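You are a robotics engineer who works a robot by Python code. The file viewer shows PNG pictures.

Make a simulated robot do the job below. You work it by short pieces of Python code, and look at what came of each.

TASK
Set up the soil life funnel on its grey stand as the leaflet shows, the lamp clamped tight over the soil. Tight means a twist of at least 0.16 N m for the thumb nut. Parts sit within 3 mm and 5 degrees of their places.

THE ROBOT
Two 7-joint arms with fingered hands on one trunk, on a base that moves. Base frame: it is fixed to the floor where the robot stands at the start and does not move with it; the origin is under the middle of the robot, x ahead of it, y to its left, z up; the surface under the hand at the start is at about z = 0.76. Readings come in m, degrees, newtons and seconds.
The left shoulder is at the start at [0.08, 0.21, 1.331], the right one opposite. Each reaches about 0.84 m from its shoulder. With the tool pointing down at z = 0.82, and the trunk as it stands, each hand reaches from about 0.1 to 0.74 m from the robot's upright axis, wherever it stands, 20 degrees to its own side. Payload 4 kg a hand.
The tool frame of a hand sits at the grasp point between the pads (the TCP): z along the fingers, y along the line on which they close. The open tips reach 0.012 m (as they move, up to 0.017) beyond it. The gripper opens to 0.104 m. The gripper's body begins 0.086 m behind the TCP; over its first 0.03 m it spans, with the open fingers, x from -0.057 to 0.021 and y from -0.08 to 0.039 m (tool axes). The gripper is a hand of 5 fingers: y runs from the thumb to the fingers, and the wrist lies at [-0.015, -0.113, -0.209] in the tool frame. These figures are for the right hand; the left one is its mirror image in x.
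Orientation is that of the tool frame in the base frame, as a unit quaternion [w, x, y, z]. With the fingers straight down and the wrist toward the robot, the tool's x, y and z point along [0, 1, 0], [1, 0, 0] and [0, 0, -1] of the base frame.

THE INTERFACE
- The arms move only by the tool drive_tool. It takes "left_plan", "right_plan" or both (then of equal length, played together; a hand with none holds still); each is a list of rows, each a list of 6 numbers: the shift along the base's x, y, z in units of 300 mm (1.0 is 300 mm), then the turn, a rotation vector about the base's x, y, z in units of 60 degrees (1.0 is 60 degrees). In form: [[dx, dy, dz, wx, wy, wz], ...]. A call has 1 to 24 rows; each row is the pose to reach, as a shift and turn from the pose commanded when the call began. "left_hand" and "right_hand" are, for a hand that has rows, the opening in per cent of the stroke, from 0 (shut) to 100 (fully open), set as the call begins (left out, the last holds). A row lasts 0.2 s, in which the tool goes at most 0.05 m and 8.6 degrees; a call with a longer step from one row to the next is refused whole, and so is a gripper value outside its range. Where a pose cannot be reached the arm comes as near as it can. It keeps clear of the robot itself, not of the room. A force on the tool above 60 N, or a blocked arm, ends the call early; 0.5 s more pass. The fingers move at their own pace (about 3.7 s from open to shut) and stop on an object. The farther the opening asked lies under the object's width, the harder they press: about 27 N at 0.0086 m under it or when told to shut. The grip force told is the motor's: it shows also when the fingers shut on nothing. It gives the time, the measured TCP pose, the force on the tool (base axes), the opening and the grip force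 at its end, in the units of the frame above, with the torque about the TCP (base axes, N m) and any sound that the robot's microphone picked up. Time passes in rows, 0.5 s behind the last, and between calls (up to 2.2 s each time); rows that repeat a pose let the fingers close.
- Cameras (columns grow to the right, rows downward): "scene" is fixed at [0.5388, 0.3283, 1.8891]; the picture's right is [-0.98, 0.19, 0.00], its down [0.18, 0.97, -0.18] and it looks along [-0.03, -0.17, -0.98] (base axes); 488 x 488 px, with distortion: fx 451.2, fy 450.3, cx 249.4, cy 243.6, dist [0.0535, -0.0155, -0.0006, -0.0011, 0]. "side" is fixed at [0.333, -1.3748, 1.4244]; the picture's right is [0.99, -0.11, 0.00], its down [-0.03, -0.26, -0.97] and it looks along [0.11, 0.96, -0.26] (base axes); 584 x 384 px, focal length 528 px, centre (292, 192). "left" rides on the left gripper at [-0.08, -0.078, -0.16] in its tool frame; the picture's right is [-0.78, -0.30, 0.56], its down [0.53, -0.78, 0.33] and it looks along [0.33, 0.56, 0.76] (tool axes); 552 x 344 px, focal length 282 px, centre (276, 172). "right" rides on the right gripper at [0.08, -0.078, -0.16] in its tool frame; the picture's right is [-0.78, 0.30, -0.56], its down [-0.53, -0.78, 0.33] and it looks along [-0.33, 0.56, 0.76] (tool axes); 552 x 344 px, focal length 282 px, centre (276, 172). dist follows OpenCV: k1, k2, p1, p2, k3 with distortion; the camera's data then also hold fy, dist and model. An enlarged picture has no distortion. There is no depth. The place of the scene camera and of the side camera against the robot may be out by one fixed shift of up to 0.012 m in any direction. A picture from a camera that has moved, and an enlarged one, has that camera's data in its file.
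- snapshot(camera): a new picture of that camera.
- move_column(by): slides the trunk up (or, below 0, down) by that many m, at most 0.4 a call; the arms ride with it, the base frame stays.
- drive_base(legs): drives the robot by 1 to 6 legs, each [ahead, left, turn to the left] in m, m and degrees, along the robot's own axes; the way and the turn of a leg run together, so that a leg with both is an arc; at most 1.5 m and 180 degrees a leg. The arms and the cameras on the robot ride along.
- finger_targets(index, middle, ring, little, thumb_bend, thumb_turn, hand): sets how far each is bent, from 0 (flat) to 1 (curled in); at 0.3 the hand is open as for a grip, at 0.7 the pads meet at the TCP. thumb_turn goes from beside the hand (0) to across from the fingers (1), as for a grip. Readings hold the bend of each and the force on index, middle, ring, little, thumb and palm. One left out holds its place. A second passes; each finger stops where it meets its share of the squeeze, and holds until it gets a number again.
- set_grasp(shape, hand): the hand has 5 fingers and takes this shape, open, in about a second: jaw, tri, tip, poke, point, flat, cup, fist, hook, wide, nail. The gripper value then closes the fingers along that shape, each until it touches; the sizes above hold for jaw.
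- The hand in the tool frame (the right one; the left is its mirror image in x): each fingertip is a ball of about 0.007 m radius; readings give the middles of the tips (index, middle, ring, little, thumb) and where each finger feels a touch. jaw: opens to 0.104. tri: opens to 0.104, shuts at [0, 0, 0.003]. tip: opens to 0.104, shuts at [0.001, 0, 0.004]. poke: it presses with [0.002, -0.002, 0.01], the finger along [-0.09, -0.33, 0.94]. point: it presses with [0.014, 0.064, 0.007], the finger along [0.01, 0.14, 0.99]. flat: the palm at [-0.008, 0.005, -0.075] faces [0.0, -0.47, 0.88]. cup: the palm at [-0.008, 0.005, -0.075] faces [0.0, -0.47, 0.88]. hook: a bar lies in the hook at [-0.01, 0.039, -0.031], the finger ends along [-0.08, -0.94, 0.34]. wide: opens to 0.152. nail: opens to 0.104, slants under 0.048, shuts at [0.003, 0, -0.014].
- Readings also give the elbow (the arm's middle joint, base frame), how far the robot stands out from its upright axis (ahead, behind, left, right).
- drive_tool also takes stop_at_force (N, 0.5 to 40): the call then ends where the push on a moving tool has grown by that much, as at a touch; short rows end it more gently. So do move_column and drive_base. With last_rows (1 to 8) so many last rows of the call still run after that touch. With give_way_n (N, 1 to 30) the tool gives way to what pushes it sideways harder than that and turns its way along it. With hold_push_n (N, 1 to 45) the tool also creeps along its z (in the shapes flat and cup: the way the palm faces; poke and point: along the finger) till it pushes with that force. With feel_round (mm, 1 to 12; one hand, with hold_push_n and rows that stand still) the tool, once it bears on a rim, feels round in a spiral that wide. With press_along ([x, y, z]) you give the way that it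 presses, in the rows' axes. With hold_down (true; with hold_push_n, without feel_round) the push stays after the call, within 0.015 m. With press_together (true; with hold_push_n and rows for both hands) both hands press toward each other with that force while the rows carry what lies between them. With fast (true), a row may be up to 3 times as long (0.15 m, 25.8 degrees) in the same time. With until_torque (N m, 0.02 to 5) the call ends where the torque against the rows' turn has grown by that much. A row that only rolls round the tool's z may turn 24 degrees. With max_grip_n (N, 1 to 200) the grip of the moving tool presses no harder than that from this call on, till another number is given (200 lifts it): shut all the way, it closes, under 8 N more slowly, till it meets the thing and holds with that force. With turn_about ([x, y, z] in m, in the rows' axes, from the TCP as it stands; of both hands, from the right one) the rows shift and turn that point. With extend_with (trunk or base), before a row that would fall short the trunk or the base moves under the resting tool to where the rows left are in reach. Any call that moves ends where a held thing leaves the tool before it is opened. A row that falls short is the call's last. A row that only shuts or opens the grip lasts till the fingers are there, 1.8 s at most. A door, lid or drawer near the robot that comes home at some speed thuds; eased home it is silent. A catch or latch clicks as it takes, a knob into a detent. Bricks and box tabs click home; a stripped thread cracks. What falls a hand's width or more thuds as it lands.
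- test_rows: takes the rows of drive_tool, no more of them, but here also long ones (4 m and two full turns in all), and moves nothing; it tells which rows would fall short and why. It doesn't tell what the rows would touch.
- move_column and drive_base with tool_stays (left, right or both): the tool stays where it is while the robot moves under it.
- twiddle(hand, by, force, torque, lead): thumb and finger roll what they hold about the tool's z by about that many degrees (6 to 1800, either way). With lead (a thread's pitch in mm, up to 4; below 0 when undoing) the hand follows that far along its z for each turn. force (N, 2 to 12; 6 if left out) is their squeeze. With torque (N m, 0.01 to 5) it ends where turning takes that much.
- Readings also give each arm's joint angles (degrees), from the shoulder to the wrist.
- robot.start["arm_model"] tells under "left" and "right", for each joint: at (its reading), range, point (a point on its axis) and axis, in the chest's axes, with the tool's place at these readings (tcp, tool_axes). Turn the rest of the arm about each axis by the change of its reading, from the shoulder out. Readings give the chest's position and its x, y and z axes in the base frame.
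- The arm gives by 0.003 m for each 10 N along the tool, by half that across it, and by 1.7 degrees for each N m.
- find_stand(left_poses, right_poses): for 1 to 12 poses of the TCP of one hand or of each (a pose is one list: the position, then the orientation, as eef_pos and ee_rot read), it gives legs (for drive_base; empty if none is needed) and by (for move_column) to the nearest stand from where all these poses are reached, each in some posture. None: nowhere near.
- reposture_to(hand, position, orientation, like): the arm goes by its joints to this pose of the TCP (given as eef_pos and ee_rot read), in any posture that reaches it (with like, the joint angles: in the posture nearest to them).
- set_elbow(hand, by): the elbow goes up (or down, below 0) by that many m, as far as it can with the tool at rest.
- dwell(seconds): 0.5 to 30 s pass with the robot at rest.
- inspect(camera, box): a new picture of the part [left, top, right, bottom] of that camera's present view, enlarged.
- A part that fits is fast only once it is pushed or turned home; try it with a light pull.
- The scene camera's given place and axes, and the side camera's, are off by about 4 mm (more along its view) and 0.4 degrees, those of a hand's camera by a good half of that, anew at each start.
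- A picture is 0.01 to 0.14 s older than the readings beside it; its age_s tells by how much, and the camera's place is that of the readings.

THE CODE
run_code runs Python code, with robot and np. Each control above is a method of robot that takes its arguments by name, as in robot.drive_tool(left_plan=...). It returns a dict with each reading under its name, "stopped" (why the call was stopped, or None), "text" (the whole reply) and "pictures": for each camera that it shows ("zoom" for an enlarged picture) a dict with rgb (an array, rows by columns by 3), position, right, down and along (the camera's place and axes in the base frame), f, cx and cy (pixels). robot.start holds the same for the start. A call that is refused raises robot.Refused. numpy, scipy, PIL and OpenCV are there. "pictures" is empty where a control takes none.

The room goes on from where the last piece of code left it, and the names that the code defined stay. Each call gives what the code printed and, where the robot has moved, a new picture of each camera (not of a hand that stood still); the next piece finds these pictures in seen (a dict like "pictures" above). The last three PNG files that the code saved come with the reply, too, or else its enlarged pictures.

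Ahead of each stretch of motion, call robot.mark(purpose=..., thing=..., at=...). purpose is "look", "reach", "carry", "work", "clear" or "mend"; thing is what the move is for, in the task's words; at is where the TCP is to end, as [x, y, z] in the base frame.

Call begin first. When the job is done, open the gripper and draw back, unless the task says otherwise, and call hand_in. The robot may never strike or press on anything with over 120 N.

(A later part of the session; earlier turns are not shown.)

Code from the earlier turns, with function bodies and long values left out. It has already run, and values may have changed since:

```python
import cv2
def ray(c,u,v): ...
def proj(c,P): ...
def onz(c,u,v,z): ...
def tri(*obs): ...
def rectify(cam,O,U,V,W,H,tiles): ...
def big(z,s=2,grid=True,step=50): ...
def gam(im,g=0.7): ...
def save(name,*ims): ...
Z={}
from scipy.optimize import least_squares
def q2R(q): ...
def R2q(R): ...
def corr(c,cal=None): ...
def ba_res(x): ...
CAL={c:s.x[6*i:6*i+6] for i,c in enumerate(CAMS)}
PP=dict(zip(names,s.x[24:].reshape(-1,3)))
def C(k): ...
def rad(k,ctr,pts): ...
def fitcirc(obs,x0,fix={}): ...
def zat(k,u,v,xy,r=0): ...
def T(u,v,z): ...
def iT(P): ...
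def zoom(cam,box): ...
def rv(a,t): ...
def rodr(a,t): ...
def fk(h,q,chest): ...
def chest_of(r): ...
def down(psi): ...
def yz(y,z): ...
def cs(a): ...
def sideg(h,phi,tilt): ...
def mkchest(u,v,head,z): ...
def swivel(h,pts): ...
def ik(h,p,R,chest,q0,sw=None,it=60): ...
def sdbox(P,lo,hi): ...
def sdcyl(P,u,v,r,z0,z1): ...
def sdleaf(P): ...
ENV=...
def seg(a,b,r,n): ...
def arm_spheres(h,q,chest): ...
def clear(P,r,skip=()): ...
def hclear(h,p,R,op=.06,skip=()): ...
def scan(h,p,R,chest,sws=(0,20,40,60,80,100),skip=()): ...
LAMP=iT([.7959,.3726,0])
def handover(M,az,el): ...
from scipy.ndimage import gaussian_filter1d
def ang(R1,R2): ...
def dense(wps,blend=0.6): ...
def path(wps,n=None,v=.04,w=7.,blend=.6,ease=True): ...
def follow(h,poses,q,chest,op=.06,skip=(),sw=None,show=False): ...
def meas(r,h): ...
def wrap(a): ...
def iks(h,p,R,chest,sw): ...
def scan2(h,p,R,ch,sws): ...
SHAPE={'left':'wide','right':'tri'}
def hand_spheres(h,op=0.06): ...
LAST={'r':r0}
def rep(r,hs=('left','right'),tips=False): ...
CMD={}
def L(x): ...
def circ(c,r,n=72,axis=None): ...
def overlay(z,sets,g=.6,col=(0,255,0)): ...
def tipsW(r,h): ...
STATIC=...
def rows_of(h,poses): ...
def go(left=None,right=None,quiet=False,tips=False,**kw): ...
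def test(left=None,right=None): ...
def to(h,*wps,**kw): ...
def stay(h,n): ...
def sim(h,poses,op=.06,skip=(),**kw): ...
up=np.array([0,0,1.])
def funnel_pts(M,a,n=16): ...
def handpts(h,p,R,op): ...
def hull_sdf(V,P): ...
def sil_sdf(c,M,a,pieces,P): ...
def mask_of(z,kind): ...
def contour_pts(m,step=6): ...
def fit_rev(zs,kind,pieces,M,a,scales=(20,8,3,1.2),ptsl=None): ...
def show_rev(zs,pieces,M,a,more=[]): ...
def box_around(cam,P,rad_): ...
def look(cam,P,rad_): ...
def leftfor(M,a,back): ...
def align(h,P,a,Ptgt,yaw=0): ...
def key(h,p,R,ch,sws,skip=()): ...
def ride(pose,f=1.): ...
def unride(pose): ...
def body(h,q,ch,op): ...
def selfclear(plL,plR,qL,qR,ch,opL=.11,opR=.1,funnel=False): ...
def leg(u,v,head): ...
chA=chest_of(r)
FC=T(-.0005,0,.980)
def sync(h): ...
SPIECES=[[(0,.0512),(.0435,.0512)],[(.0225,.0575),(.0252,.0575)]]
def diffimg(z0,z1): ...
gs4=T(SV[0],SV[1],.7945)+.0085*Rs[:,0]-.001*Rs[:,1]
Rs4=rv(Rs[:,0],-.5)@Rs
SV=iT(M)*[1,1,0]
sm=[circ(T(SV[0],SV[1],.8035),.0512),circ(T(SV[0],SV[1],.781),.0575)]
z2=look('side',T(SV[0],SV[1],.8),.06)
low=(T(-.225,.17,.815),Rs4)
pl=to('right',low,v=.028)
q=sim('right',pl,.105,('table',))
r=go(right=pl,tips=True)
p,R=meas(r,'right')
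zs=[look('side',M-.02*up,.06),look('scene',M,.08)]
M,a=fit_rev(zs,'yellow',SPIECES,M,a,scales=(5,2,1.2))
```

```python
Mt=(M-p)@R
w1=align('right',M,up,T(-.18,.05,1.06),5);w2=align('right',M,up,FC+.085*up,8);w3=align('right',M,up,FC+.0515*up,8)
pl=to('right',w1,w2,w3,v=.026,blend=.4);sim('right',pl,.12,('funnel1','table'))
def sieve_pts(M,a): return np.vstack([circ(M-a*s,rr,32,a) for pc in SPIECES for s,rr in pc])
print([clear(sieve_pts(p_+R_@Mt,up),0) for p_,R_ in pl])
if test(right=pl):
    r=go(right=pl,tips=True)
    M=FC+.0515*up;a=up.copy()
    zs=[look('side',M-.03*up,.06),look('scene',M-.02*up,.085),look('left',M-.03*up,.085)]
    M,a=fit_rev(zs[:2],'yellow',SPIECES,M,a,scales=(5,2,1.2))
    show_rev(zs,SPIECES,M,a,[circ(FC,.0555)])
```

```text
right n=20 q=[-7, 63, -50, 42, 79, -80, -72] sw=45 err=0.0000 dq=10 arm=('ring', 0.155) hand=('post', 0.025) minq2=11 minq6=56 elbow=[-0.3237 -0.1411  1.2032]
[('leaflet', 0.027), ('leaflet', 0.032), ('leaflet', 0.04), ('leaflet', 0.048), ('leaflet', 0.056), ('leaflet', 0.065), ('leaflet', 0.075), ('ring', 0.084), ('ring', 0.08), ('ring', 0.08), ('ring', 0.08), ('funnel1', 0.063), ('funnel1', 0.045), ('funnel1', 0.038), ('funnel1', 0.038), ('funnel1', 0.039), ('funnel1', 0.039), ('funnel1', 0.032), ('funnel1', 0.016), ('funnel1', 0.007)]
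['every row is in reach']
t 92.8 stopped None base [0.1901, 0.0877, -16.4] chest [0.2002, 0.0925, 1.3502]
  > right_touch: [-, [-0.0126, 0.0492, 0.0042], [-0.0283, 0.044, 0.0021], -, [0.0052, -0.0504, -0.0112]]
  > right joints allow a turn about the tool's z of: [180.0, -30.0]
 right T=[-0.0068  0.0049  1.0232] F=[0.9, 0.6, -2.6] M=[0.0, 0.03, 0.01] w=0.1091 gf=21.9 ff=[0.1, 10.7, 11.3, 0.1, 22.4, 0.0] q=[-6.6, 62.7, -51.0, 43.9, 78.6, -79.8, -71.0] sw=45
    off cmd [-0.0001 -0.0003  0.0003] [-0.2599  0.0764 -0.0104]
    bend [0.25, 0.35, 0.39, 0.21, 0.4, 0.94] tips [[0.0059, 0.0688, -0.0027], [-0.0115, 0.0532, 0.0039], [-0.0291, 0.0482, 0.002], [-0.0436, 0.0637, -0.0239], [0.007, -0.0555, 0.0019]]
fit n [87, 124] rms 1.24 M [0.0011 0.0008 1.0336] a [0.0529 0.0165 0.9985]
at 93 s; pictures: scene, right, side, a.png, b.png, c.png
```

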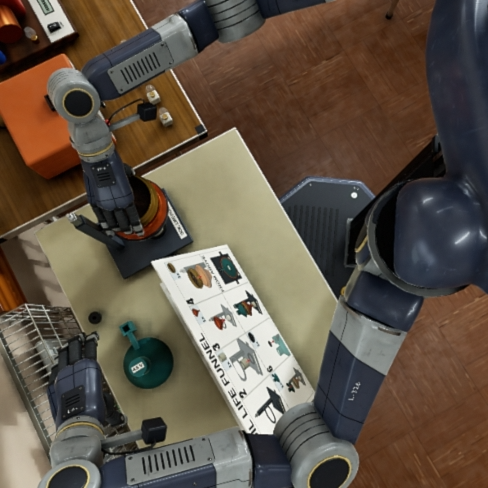

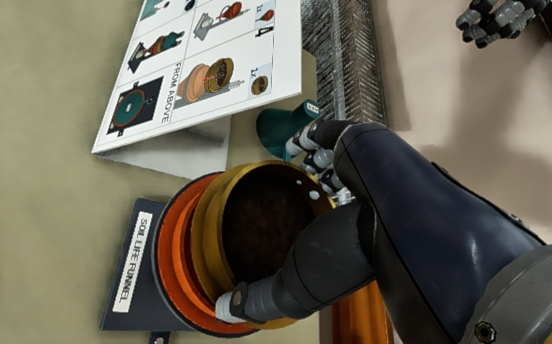

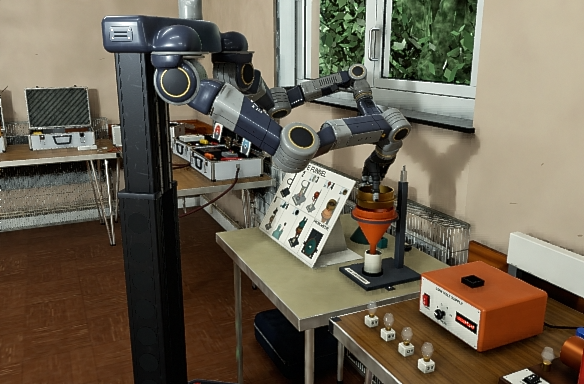

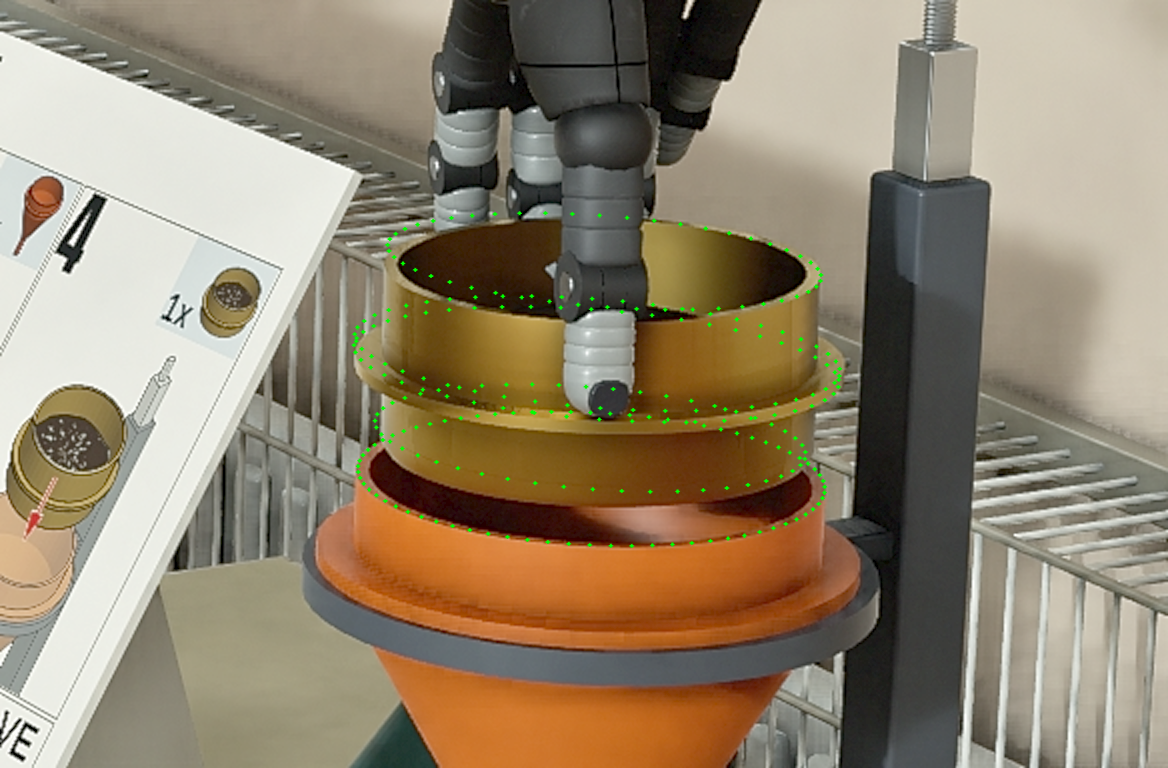

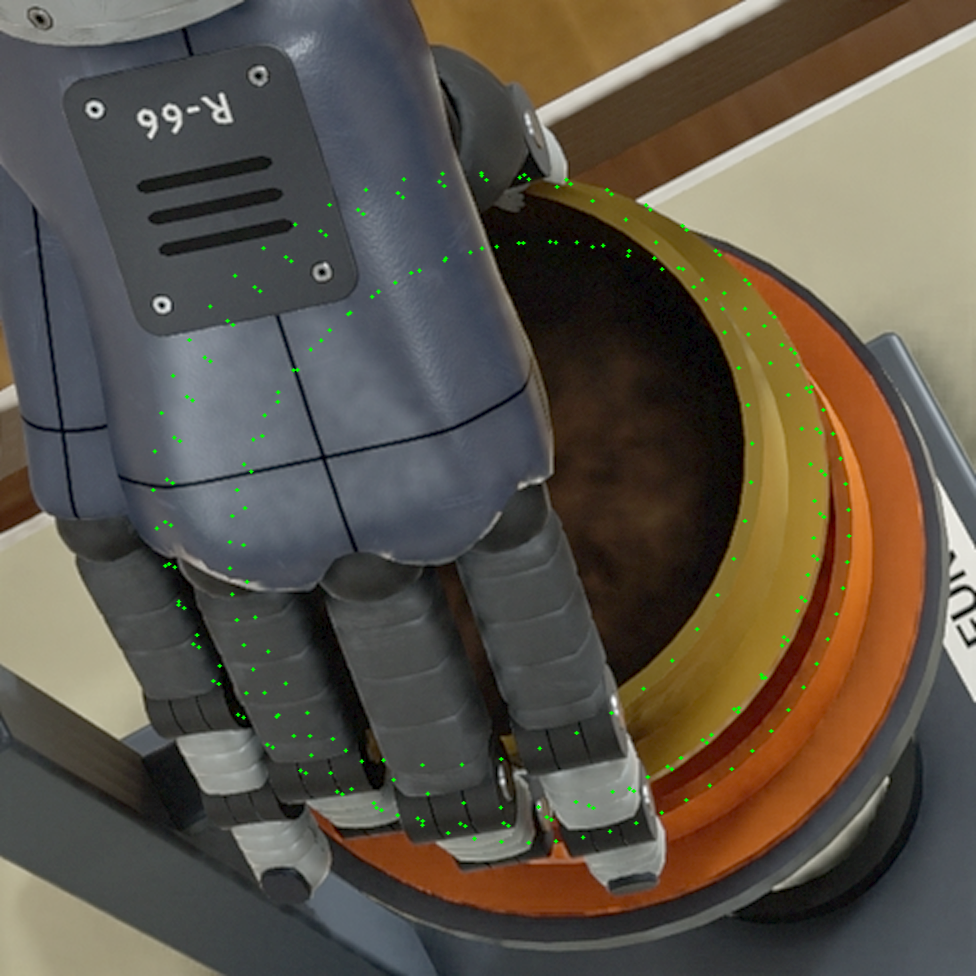

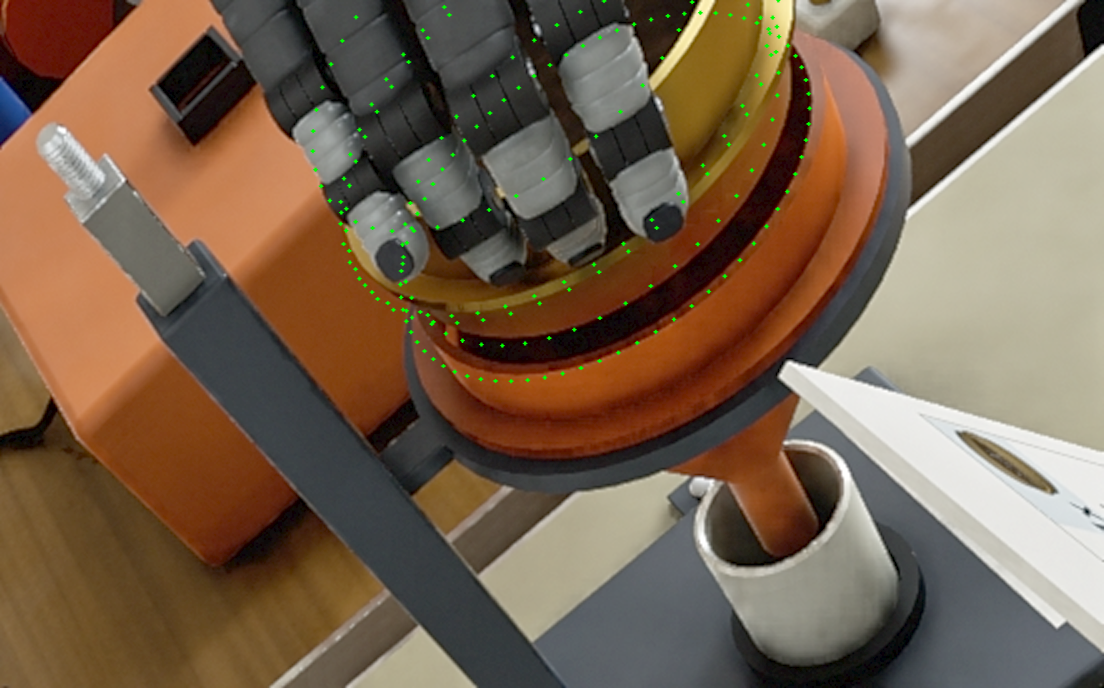

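```python
Z['sd12'],Z['sc12'],Z['l12']=zs
def edge_refine(z,P,w=7,sign=None):
    im=cv2.GaussianBlur(gam(big(z),.6).astype(np.float32),(0,0),1.2);q=proj(corr(z),P)*2
    t=np.roll(q,-1,0)-np.roll(q,1,0);t/=np.linalg.norm(t,axis=1)[:,None];n=np.c_[t[:,1],-t[:,0]]
    s=np.arange(-w,w+.01,.25);out=[]
    for qi,ni in zip(q,n):
        xy=(qi+s[:,None]*ni-.5).astype(np.float32);v=cv2.remap(im,xy[:,:1],xy[:,1:],cv2.INTER_LINEAR)[:,0]
        g_=np.linalg.norm(np.gradient(gaussian_filter1d(v,2,axis=0),axis=0),axis=1)*4;i=g_.argmax();out.append([*(qi+s[i]*ni),g_[i]])
    return np.array(out)
M0=FC+.0515*up
e=edge_refine(Z['sc12'],circ(M0,.0482));e=e[(e[:,0]>640)&(e[:,2]>10)]
e2=edge_refine(Z['sd12'],circ(M0,.0482),5);e2=e2[((e2[:,0]<500)|(e2[:,0]>770))&(e2[:,2]>10)]
f1=fitcirc({'sc12':e[:,:2],'sd12':e2[:,:2]},[*M0,.0482]);print(len(e),len(e2),iT(f1[0][:3]),f1[0][3],f1[1])
f2=fitcirc({'sd12':[(620,506),(450,483),(750,494),(380,432),(814,448)]},[*(M0-.0435*up),.0512],{1:f1[0][1]});print(iT(f2[0][:3]),f2[0][3],f2[1])
e=edge_refine(Z['sc11'],circ(FC,.0525));e=e[e[:,2]>8]
e2=edge_refine(Z['sd11'],circ(FC,.0525),4);e2=e2[e2[:,2]>10]
f3=fitcirc({'sc11':e[:,:2],'sd11':e2[:,:2]},[*FC,.0525]);print(len(e),len(e2),iT(f3[0][:3]),f3[0][3],f3[1])
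show_rev(zs[:2],SPIECES,f1[0][:3],up,[circ(f1[0][:3],f1[0][3])])
```

```text
20 37 [-0.0001  0.0003  1.0317] 0.048135309859896856 3.5
[ 0.0008 -0.      0.9884] 0.05167941423123135 0.3
62 68 [-0.0008  0.      0.9799] 0.05267288674758761 5.7
at 93 s; pictures: a.png, b.png
```

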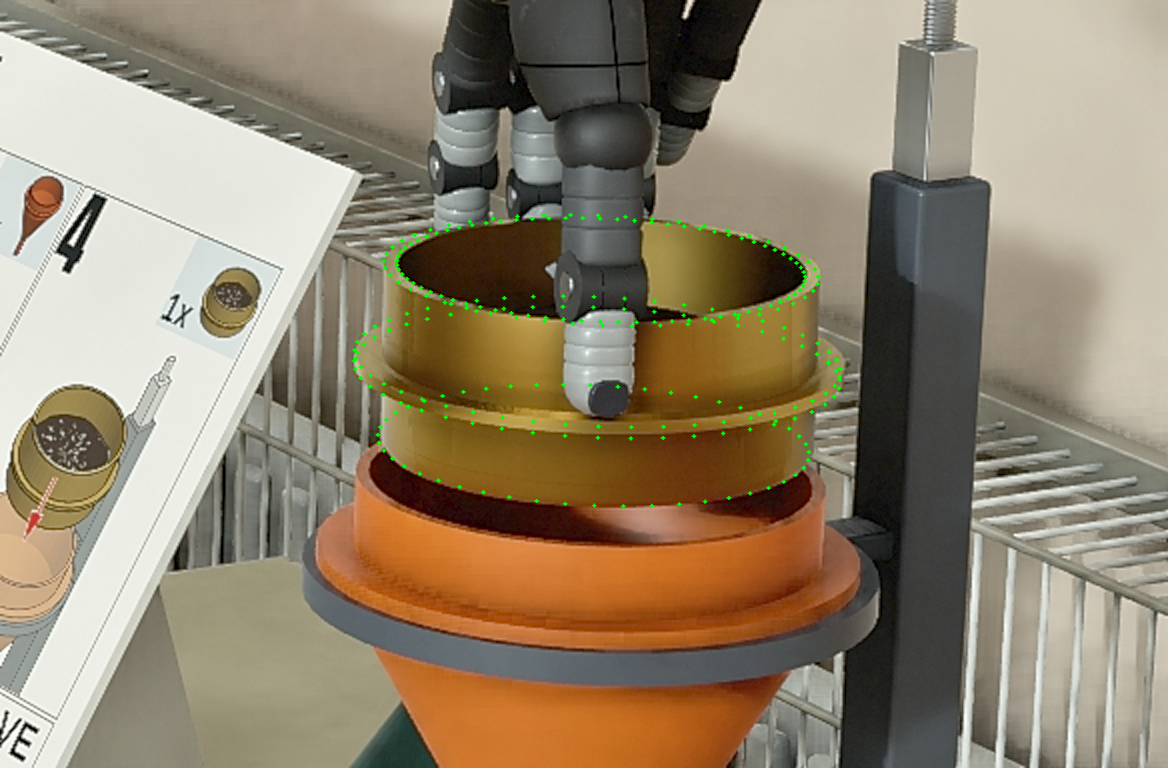

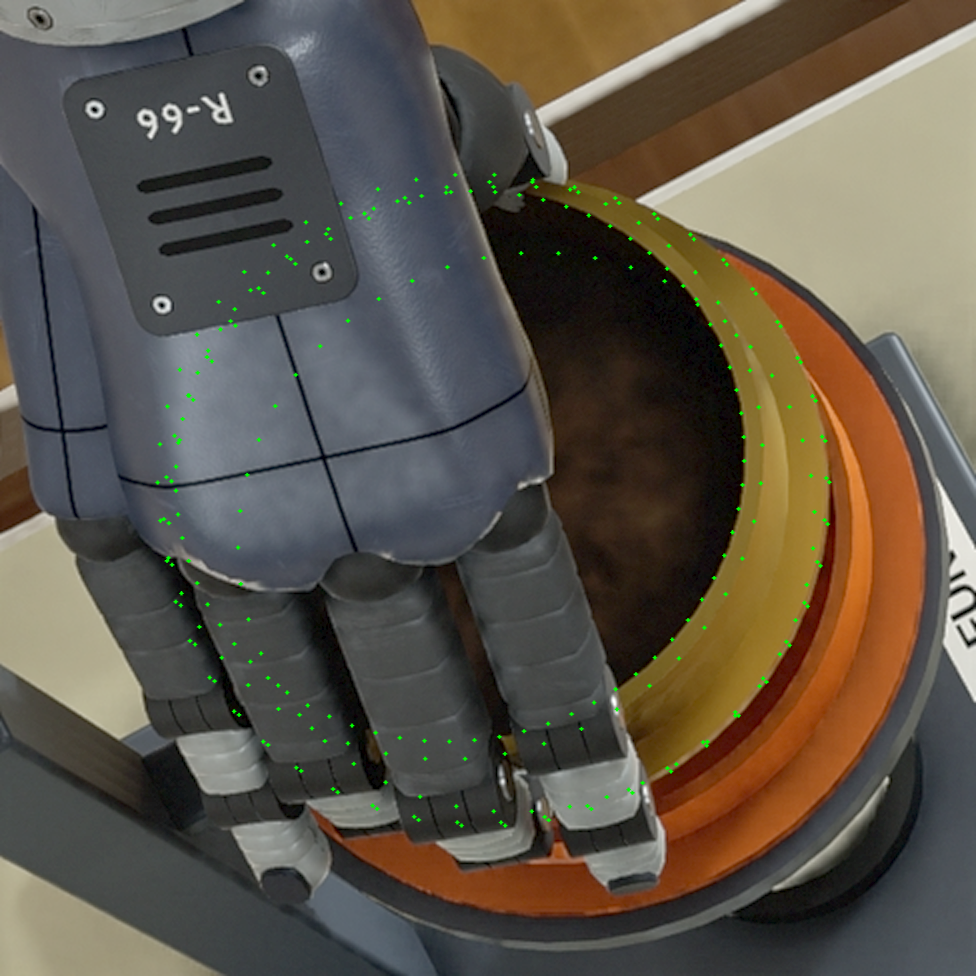

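```python
FC=T(-.0008,0,.980)
B=T(.0006,.0001,.9884);ac=T(0,.0003,1.0317)-B
w1=align('right',B,ac,FC+.003*up);w2=(w1[0]-.026*up,w1[1])
pl=to('right',w1,n=2,ease=False)+path([w1,w2],n=10,ease=False)
r=go(right=pl,stop_at_force=4,tips=True)
M=FC+.0245*up
zs=[look('side',M-.02*up,.06),look('scene',M-.02*up,.085),look('left',M-.02*up,.085)]
show_rev(zs,SPIECES[:1],M,up)
```

```text
t 95.8 stopped stopped in row 12 (right hand): the force on the tool changed by as much as was asked; the commanded pose now lies on the row's line, as far along as the tool got base [0.1901, 0.0877, -16.4] chest [0.2002, 0.0925, 1.3502]
  > right_touch: [-, [-0.0124, 0.0487, 0.0029], [-0.0274, 0.0439, 0.0017], -, [0.0056, -0.0501, -0.0113]]
  > right joints allow a turn about the tool's z of: [180.0, -20.0]
  > stopped in row 12 (right hand): the force on the tool changed by as much as was asked; the commanded pose now lies on the row's line, as far along as the tool got
 right T=[-0.0078  0.0061  0.9953] F=[-0.3, -0.1, -1.5] M=[0.1, -0.01, -0.01] w=0.1091 gf=21.7 ff=[0.0, 10.7, 11.2, 0.0, 22.2, 0.1] q=[-8.1, 61.1, -50.4, 40.0, 78.5, -78.1, -74.1] sw=44
    off cmd [0. 0. 0.] [0. 0. 0.]
    bend [0.25, 0.35, 0.38, 0.21, 0.4, 0.94] tips [[0.0059, 0.0688, -0.0027], [-0.0115, 0.0532, 0.0039], [-0.0291, 0.0482, 0.002], [-0.0436, 0.0637, -0.0239], [0.007, -0.0555, 0.0019]]
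at 96 s; pictures: scene, right, side, a.png, b.png, c.png
```

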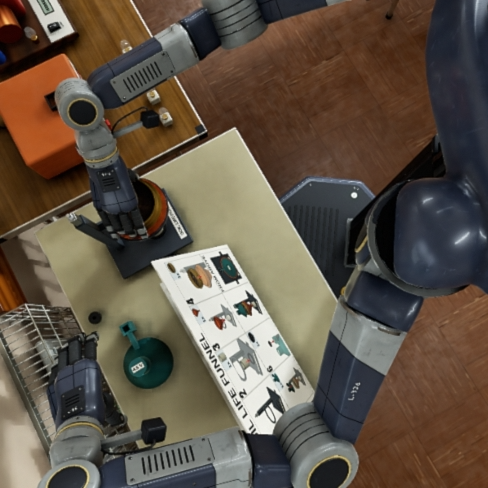

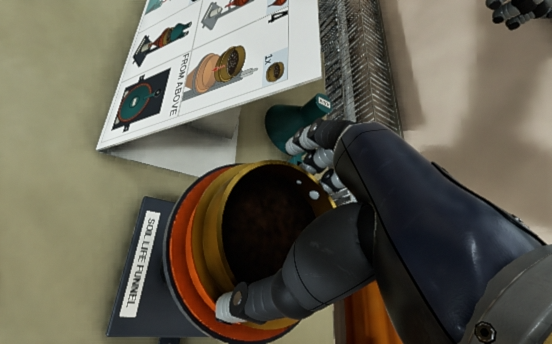

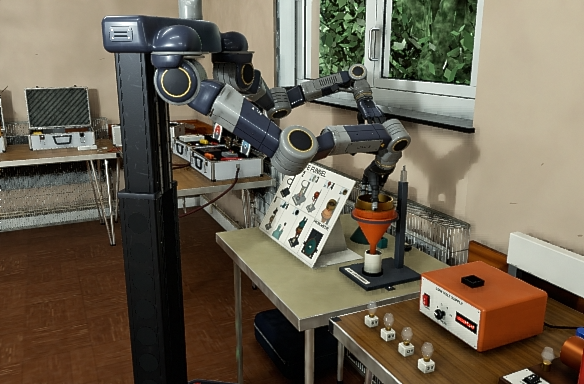

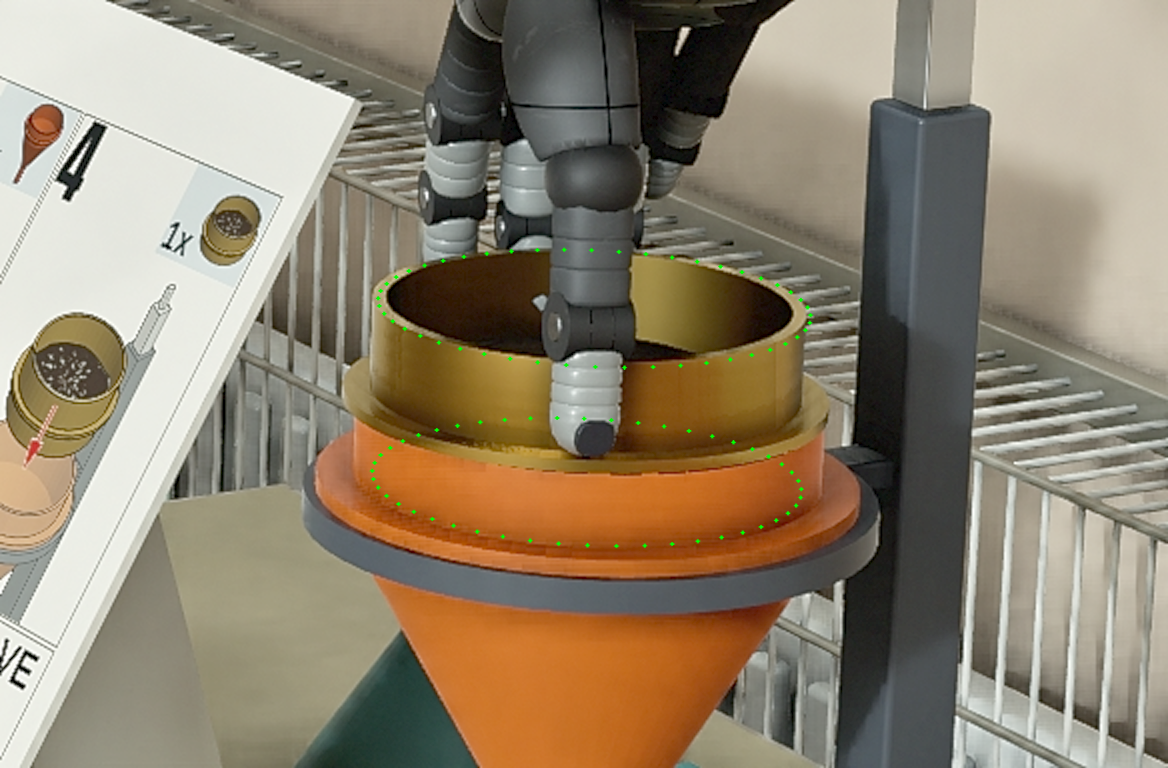

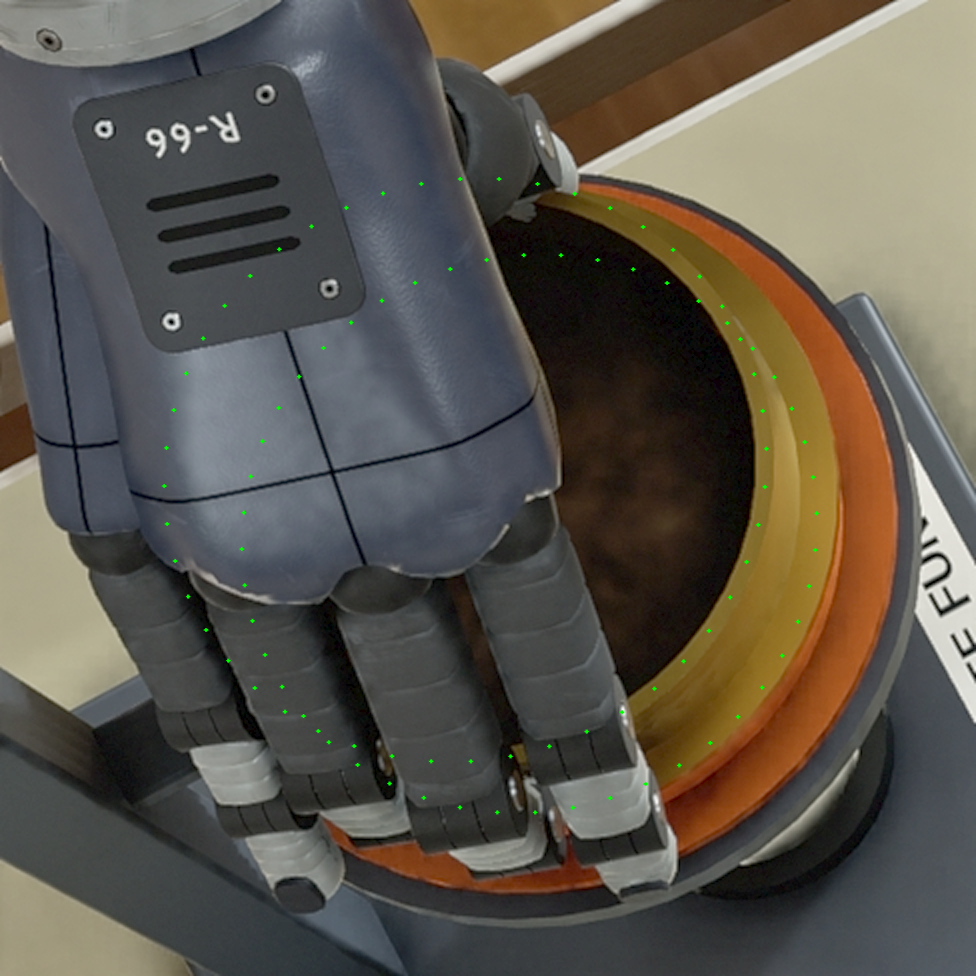

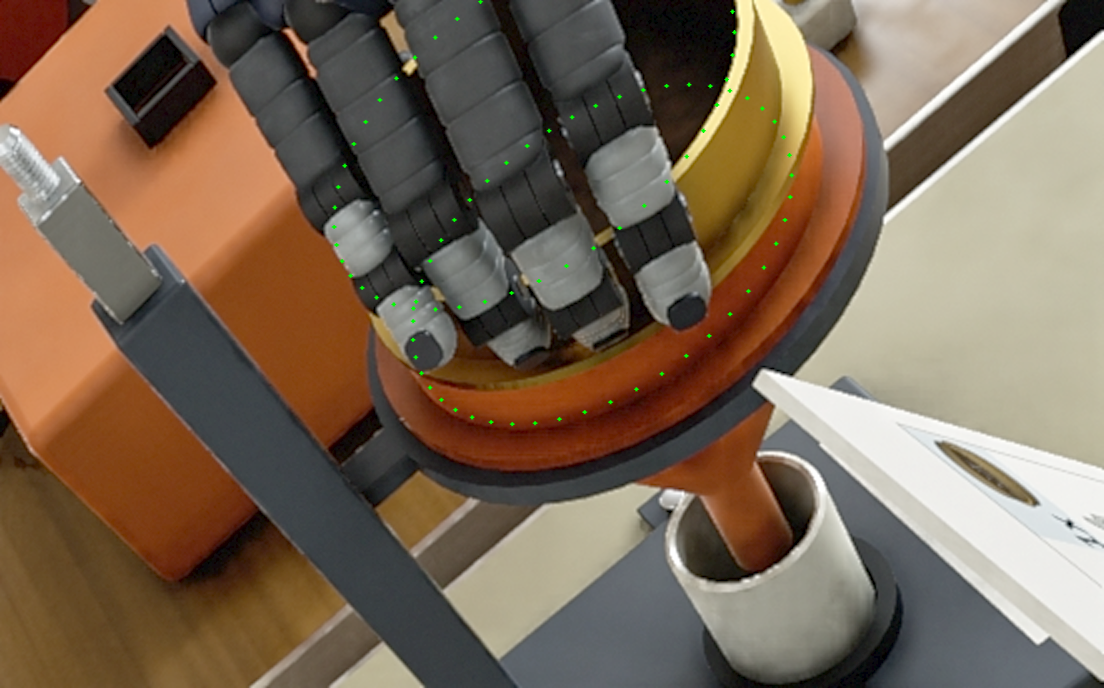

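```python
Z['l13_stud']=zs[2]
Z['l13']=zoom('left',[270,195,470,320])
lm=[circ(T(LAMP[0],LAMP[1],.8633),.0199,36),circ(T(LAMP[0],LAMP[1],.76),.0596)]
save('a.png',overlay(Z['l13'],STATIC[4:]+lm))
save('b.png',overlay(Z['l7_st'],STATIC[4:]))
save('c.png',np.vstack([overlay(Z['l9_stud'],STATIC[4:])[100:450],overlay(Z['l4_a'],STATIC[4:])[:520]]))
```

```text
at 96 s; pictures: a.png, b.png, c.png
```

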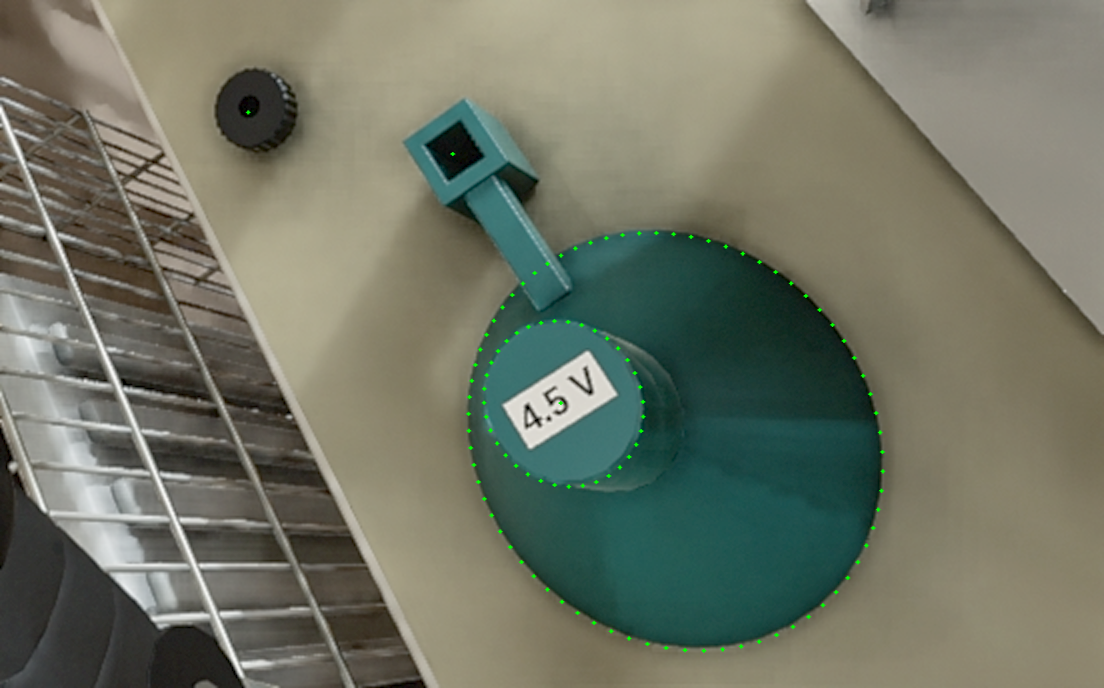

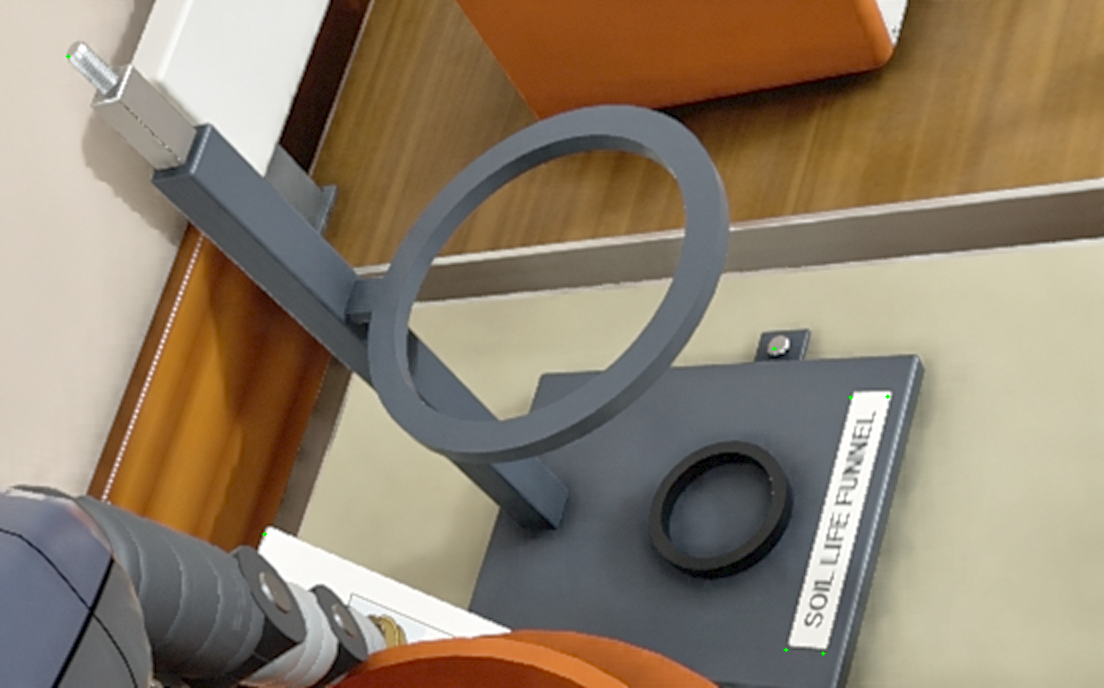

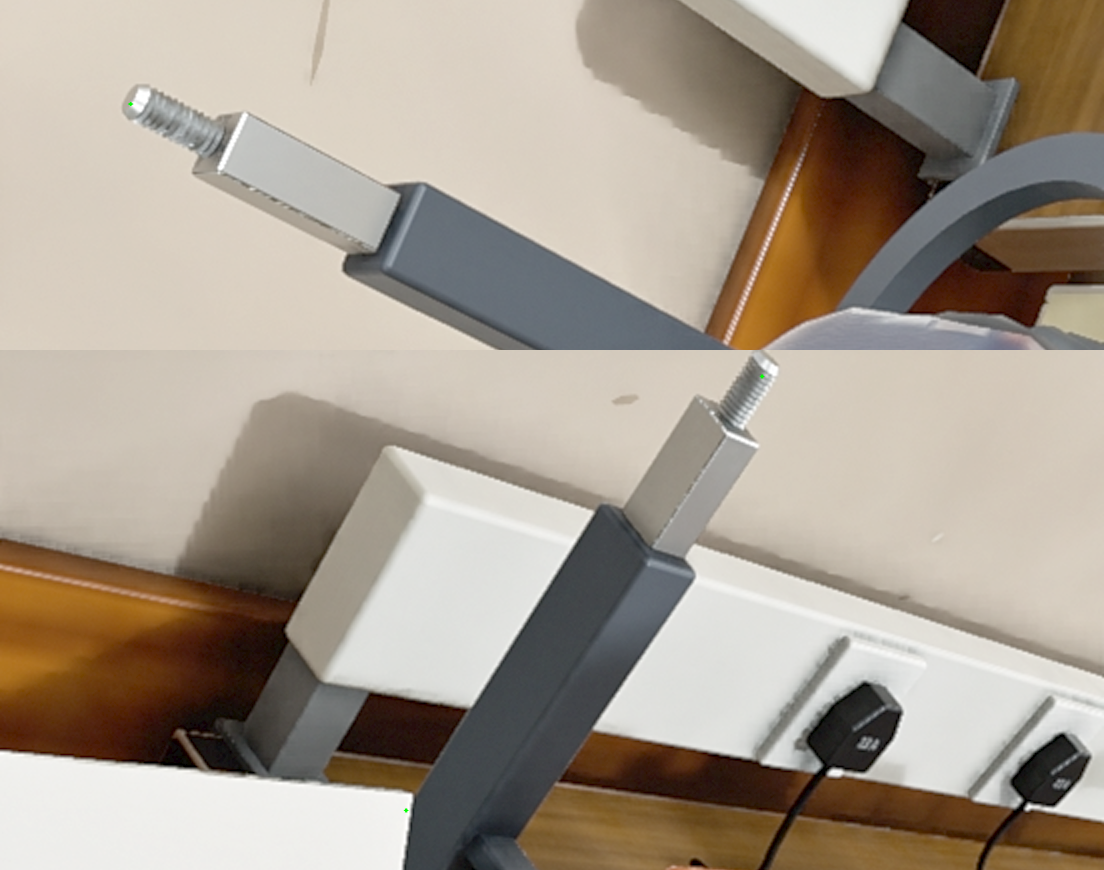

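```python
LOBS=[('l13','nut',249,106),('l13','sock',454,150),('l13','lamptop',560,400),
('l7_st','stud',76,50),('l7_st','boltR',778,345),('l7_st','labC',853,393),('l7_st','labD',891,391),('l7_st','labB',788,647),('l7_st','labA',825,649),('l7_st','leafTR',268,528),
('l9_stud','stud',133,201),('l4_a','stud',767,8),('l4_a','leafTR',412,446),
('l10','labC',273,154),('l10','labD',314,153),('l10','labB',299,471),('l10','labA',344,474),('l10','foot',68,640),('l12','stud',52,137)]
def lres(x):
    cal=dict(CAL);cal['left']=x;r_=[]
    for k,n,u,v in LOBS:
        c=corr(Z[k],cal);r_+=list((proj(c,PP[n])-[u/2,v/2])/c['f']*((PP[n]-c['position'])@c['along'])/.0007)
    return np.r_[r_,x[:3]/.003,x[3:]/np.radians(.3)]
s=least_squares(lres,CAL['left'],loss='soft_l1',x_scale=.001);print(s.x[:3],np.degrees(s.x[3:]));print(np.round(s.fun[:-6].reshape(-1,2)*.7,1).tolist())
CAL['left']=s.x
r=LAST['r'];chA=chest_of(r);qL0=np.array(r['left_joint angles']);qR0=np.array(r['right_joint angles'])
ENV['funnel1']=lambda P:sdcyl(P,0,0,.056,.94,1.005)
SHAPE['left']='tri'
sync('left')
pr,Rr=CMD['right'];restR=(T(-.23,-.13,1.03),down(25))
plR=stay('right',3)+to('right',(pr+.055*up,Rr),restR,n=13,blend=.3);qR=sim('right',plR,.125,('funnel1',))
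Rl=down(-95);gl=T(LAMP[0],LAMP[1],.849)
plL=to('left',(gl+.15*up,Rl),(gl+.05*up,Rl),n=16,blend=.5);qL=sim('left',plL,.075)
print(selfclear(plL,plR,qL0,qR0,chA,.07,.125))
qL=follow('left',path([plL[-1],(gl,Rl)]),qL,chA,.07,('lamp0',))
Rl2=down(-95+88.5)
pl=path([(gl,Rl),(gl+.36*up,Rl),(T(0,0,1.225),Rl2),(T(0,0,1.133),Rl2)]);qL2=follow('left',pl,qL,chA,.04,('lamp0',),show=True)
print(selfclear(pl,[restR]*len(pl),qL,qR,chA,.04,.125))
```

```text
[-0.0019  0.0001 -0.0011] [ 0.4102  0.1379 -0.1159]
[[0.2, 0.4], [0.0, -0.2], [0.5, -0.3], [-1.4, -0.5], [-0.1, -0.4], [0.4, 0.1], [0.1, 0.6], [0.1, -0.5], [0.2, 0.3], [-0.2, 0.2], [0.1, -2.0], [0.4, 1.9], [-0.2, 0.9], [0.1, 0.2], [0.0, 0.1], [0.1, -0.4], [-0.1, 0.1], [-0.1, -0.3], [-1.4, -0.1]]
sync left [ 0.0021 -0.0017  0.0001] [-0.0012 -0.0003  0.    ]
  right n=16 q=[54, 24, -60, 110, 48, -92, -37] sw=22 err=0.0000 dq=11 arm=('post', 0.142) hand=('ring', 0.024) minq2=24 minq6=78 elbow=[-0.5648 -0.1179  1.0714]
  left n=16 q=[61, 55, -65, 37, 88, -76, -96] sw=55 err=0.0001 dq=3 arm=('leaflet', 0.071) hand=('lamp0', 0.031) minq2=55 minq6=76 elbow=[-0.1003  0.4584  1.17  ]
[0.2, 0.197, 0.193, 0.185, 0.178, 0.188, 0.216, 0.246, 0.276, 0.305, 0.33, 0.33, 0.33, 0.33, 0.33, 0.33]
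  left n=4 q=[54, 54, -63, 24, 90, -72, -106] sw=56 err=0.0000 dq=5 arm=('leaflet', 0.048) hand=('leaflet', 0.039) minq2=54 minq6=72 elbow=[-0.0911  0.4321  1.1651]
     [0.1632 0.2875 0.8621] [  56   54  -63   28   89  -73 -103] 0.0 ('leaflet', 0.053) ('leaflet', 0.04)
     [0.1632 0.2875 0.8887] [ 60  54 -65  35  88 -76 -98] 0.0 ('leaflet', 0.066) ('leaflet', 0.049)
     [0.1632 0.2875 0.9284] [ 63  56 -65  43  87 -79 -91] 0.0001 ('leaflet', 0.087) ('leaflet', 0.074)
     [0.1632 0.2875 0.9681] [ 66  58 -65  49  88 -82 -86] 0.0 ('leaflet', 0.109) ('leaflet', 0.105)
     [0.1632 0.2875 1.0078] [ 67  61 -64  54  89 -85 -82] 0.0 ('leaflet', 0.127) ('leaflet', 0.12)
     [0.1632 0.2875 1.0475] [ 68  64 -63  57  90 -89 -78] 0.0 ('leaflet', 0.135) ('leaflet', 0.128)
     [0.1632 0.2875 1.0872] [ 68  68 -61  59  92 -92 -74] 0.0 ('leaflet', 0.145) ('leaflet', 0.139)
     [0.1631 0.2875 1.1269] [ 67  72 -59  60  94 -95 -71] 0.0 ('wall', 0.152) ('leaflet', 0.158)
     [0.1628 0.2868 1.1665] [ 67  76 -57  60  96 -98 -68] 0.0 ('wall', 0.152) ('wall', 0.163)
     [0.157  0.2766 1.203 ] [ 67  79 -55  63  97 -98 -60] 0.0 ('wall', 0.162) ('wall', 0.173)
     [0.1442 0.254  1.2106] [ 68  78 -56  72  95 -94 -48] 0.0 ('leaflet', 0.182) ('wall', 0.183)
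     [0.1313 0.2314 1.2121] [ 69  77 -57  79  92 -90 -36] 0.0 ('leaflet', 0.178) ('wall', 0.193)
     [0.1185 0.2089 1.2134] [ 69  76 -58  86  88 -86 -23] 0.0 ('leaflet', 0.177) ('leaflet', 0.195)
     [0.1057 0.1863 1.2146] [ 68  77 -60  92  83 -83 -10] 0.0 ('leaflet', 0.178) ('post', 0.18)
     [0.0929 0.1637 1.2159] [ 66  78 -62  97  78 -82   3] 0.0001 ('leaflet', 0.181) ('post', 0.165)
     [0.0801 0.1412 1.2171] [ 63  79 -64 101  72 -82  17] 0.0001 ('leaflet', 0.186) ('post', 0.151)
     [0.0673 0.1186 1.2184] [ 59  81 -66 104  67 -84  31] 0.0 ('leaflet', 0.194) ('post', 0.139)
     [0.0545 0.0961 1.2197] [ 54  84 -67 105  63 -87  44] 0.0 ('leaflet', 0.203) ('post', 0.13)
     [0.0417 0.0735 1.2209] [ 48  86 -69 105  59 -92  56] 0.0 ('leaflet', 0.214) ('post', 0.124)
     [0.0289 0.0509 1.2222] [ 41  88 -71 103  57 -97  67] 0.0 ('leaflet', 0.224) ('post', 0.123)
     [0.0161 0.0284 1.2228] [  33   90  -72  100   55 -102   77] 0.0 ('leaflet', 0.233) ('post', 0.123)
     [0.0034 0.0061 1.2115] [  26   90  -75   97   53 -106   86] 0.0 ('leaflet', 0.233) ('post', 0.116)
     [0.0002 0.0003 1.1727] [  25   86  -79   97   49 -104   91] 0.0 ('leaflet', 0.213) ('post', 0.084)
     [0.     0.     1.1461] [  26   83  -82   97   46 -102   92] 0.0 ('leaflet', 0.2) ('post', 0.065)
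     [0.    0.    1.133] [  26   81  -84   97   45 -101   93] 0.0 ('leaflet', 0.193) ('post', 0.057)
  left n=25 q=[26, 81, -84, 97, 45, -101, 93] sw=80 err=0.0001 dq=14 arm=('leaflet', 0.053) hand=('leaflet', 0.04) minq2=54 minq6=73 elbow=[-0.0127  0.3093  1.3029]
[0.33, 0.33, 0.33, 0.33, 0.33, 0.33, 0.33, 0.33, 0.33, 0.33, 0.33, 0.33, 0.33, 0.33, 0.33, 0.33, 0.328, 0.303, 0.279, 0.256, 0.235, 0.207, 0.18, 0.167, 0.162]
at 96 s; pictures: none, as the robot has not moved
```

```python
if test(plL,plR):
    robot.mark(purpose='reach',thing='lamp',at=L(gl))
    robot.set_grasp(shape='tri',hand='left')
    r=go(left=plL,right=plR,right_hand=82,left_hand=68,tips=True)
    z=look('left',T(LAMP[0],LAMP[1]-.02,.83),.1);save('a.png',overlay(z,STATIC[4:]+lm+[tipsW(r,'left')]))
    M=FC+.0245*up
    z=look('side',T(.03,0,.93),.13);save('b.png',overlay(z,[tipsW(r,'left'),circ(M,.0514)]))
    z=look('scene',M,.085);save('c.png',overlay(z,[circ(M,.0514),circ(M,.0482)]))
```

```text
['every row is in reach']
t 101.2 stopped None base [0.1901, 0.0877, -16.4] chest [0.1991, 0.0904, 1.3505]
  > left joints allow a turn about the tool's z of: [30.0, -220.0]
  > right joints allow a turn about the tool's z of: [100.0, -180.0]
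 left T=[0.1617 0.2876 0.9008] F=[-0.8, -0.7, -0.2] M=[0.01, 0.0, -0.05] w=0.0709 gf=0.1 ff=[0.1, 0.1, 0.1, 0.0, 0.0, 0.0] q=[61.5, 54.2, -64.3, 38.7, 86.9, -76.8, -95.0] sw=54
    off cmd [-0.0015  0.0001  0.0018] [-0.0422  0.3599  0.1673]
    bend [0.43, 0.43, 0.95, 0.96, 0.42, 0.99] tips [[-0.0091, 0.042, 0.0037], [0.0077, 0.042, 0.0042], [0.0244, -0.0077, -0.0564], [0.0365, -0.0096, -0.0618], [-0.0003, -0.0442, 0.0031]]
 right T=[-0.2301 -0.1298  1.0309] F=[0.8, -0.1, -0.5] M=[0.03, 0.02, -0.02] w=0.1247 gf=0.1 ff=[0.1, 0.0, 0.0, 0.1, 0.0, 0.0] q=[54.0, 21.9, -58.3, 111.0, 47.6, -92.7, -38.1] sw=20
    off cmd [-0.0001  0.0002  0.0009] [ 0.2564 -0.2288 -0.0175]
    bend [0.25, 0.24, 0.23, 0.17, 0.0, 1.0] tips [[0.0061, 0.0693, -0.0037], [-0.0106, 0.0688, -0.0011], [-0.0285, 0.0705, -0.0062], [-0.0431, 0.066, -0.0267], [0.0003, -0.0698, -0.0039]]
at 101 s; pictures: scene, right, left, side, a.png, b.png, c.png
```

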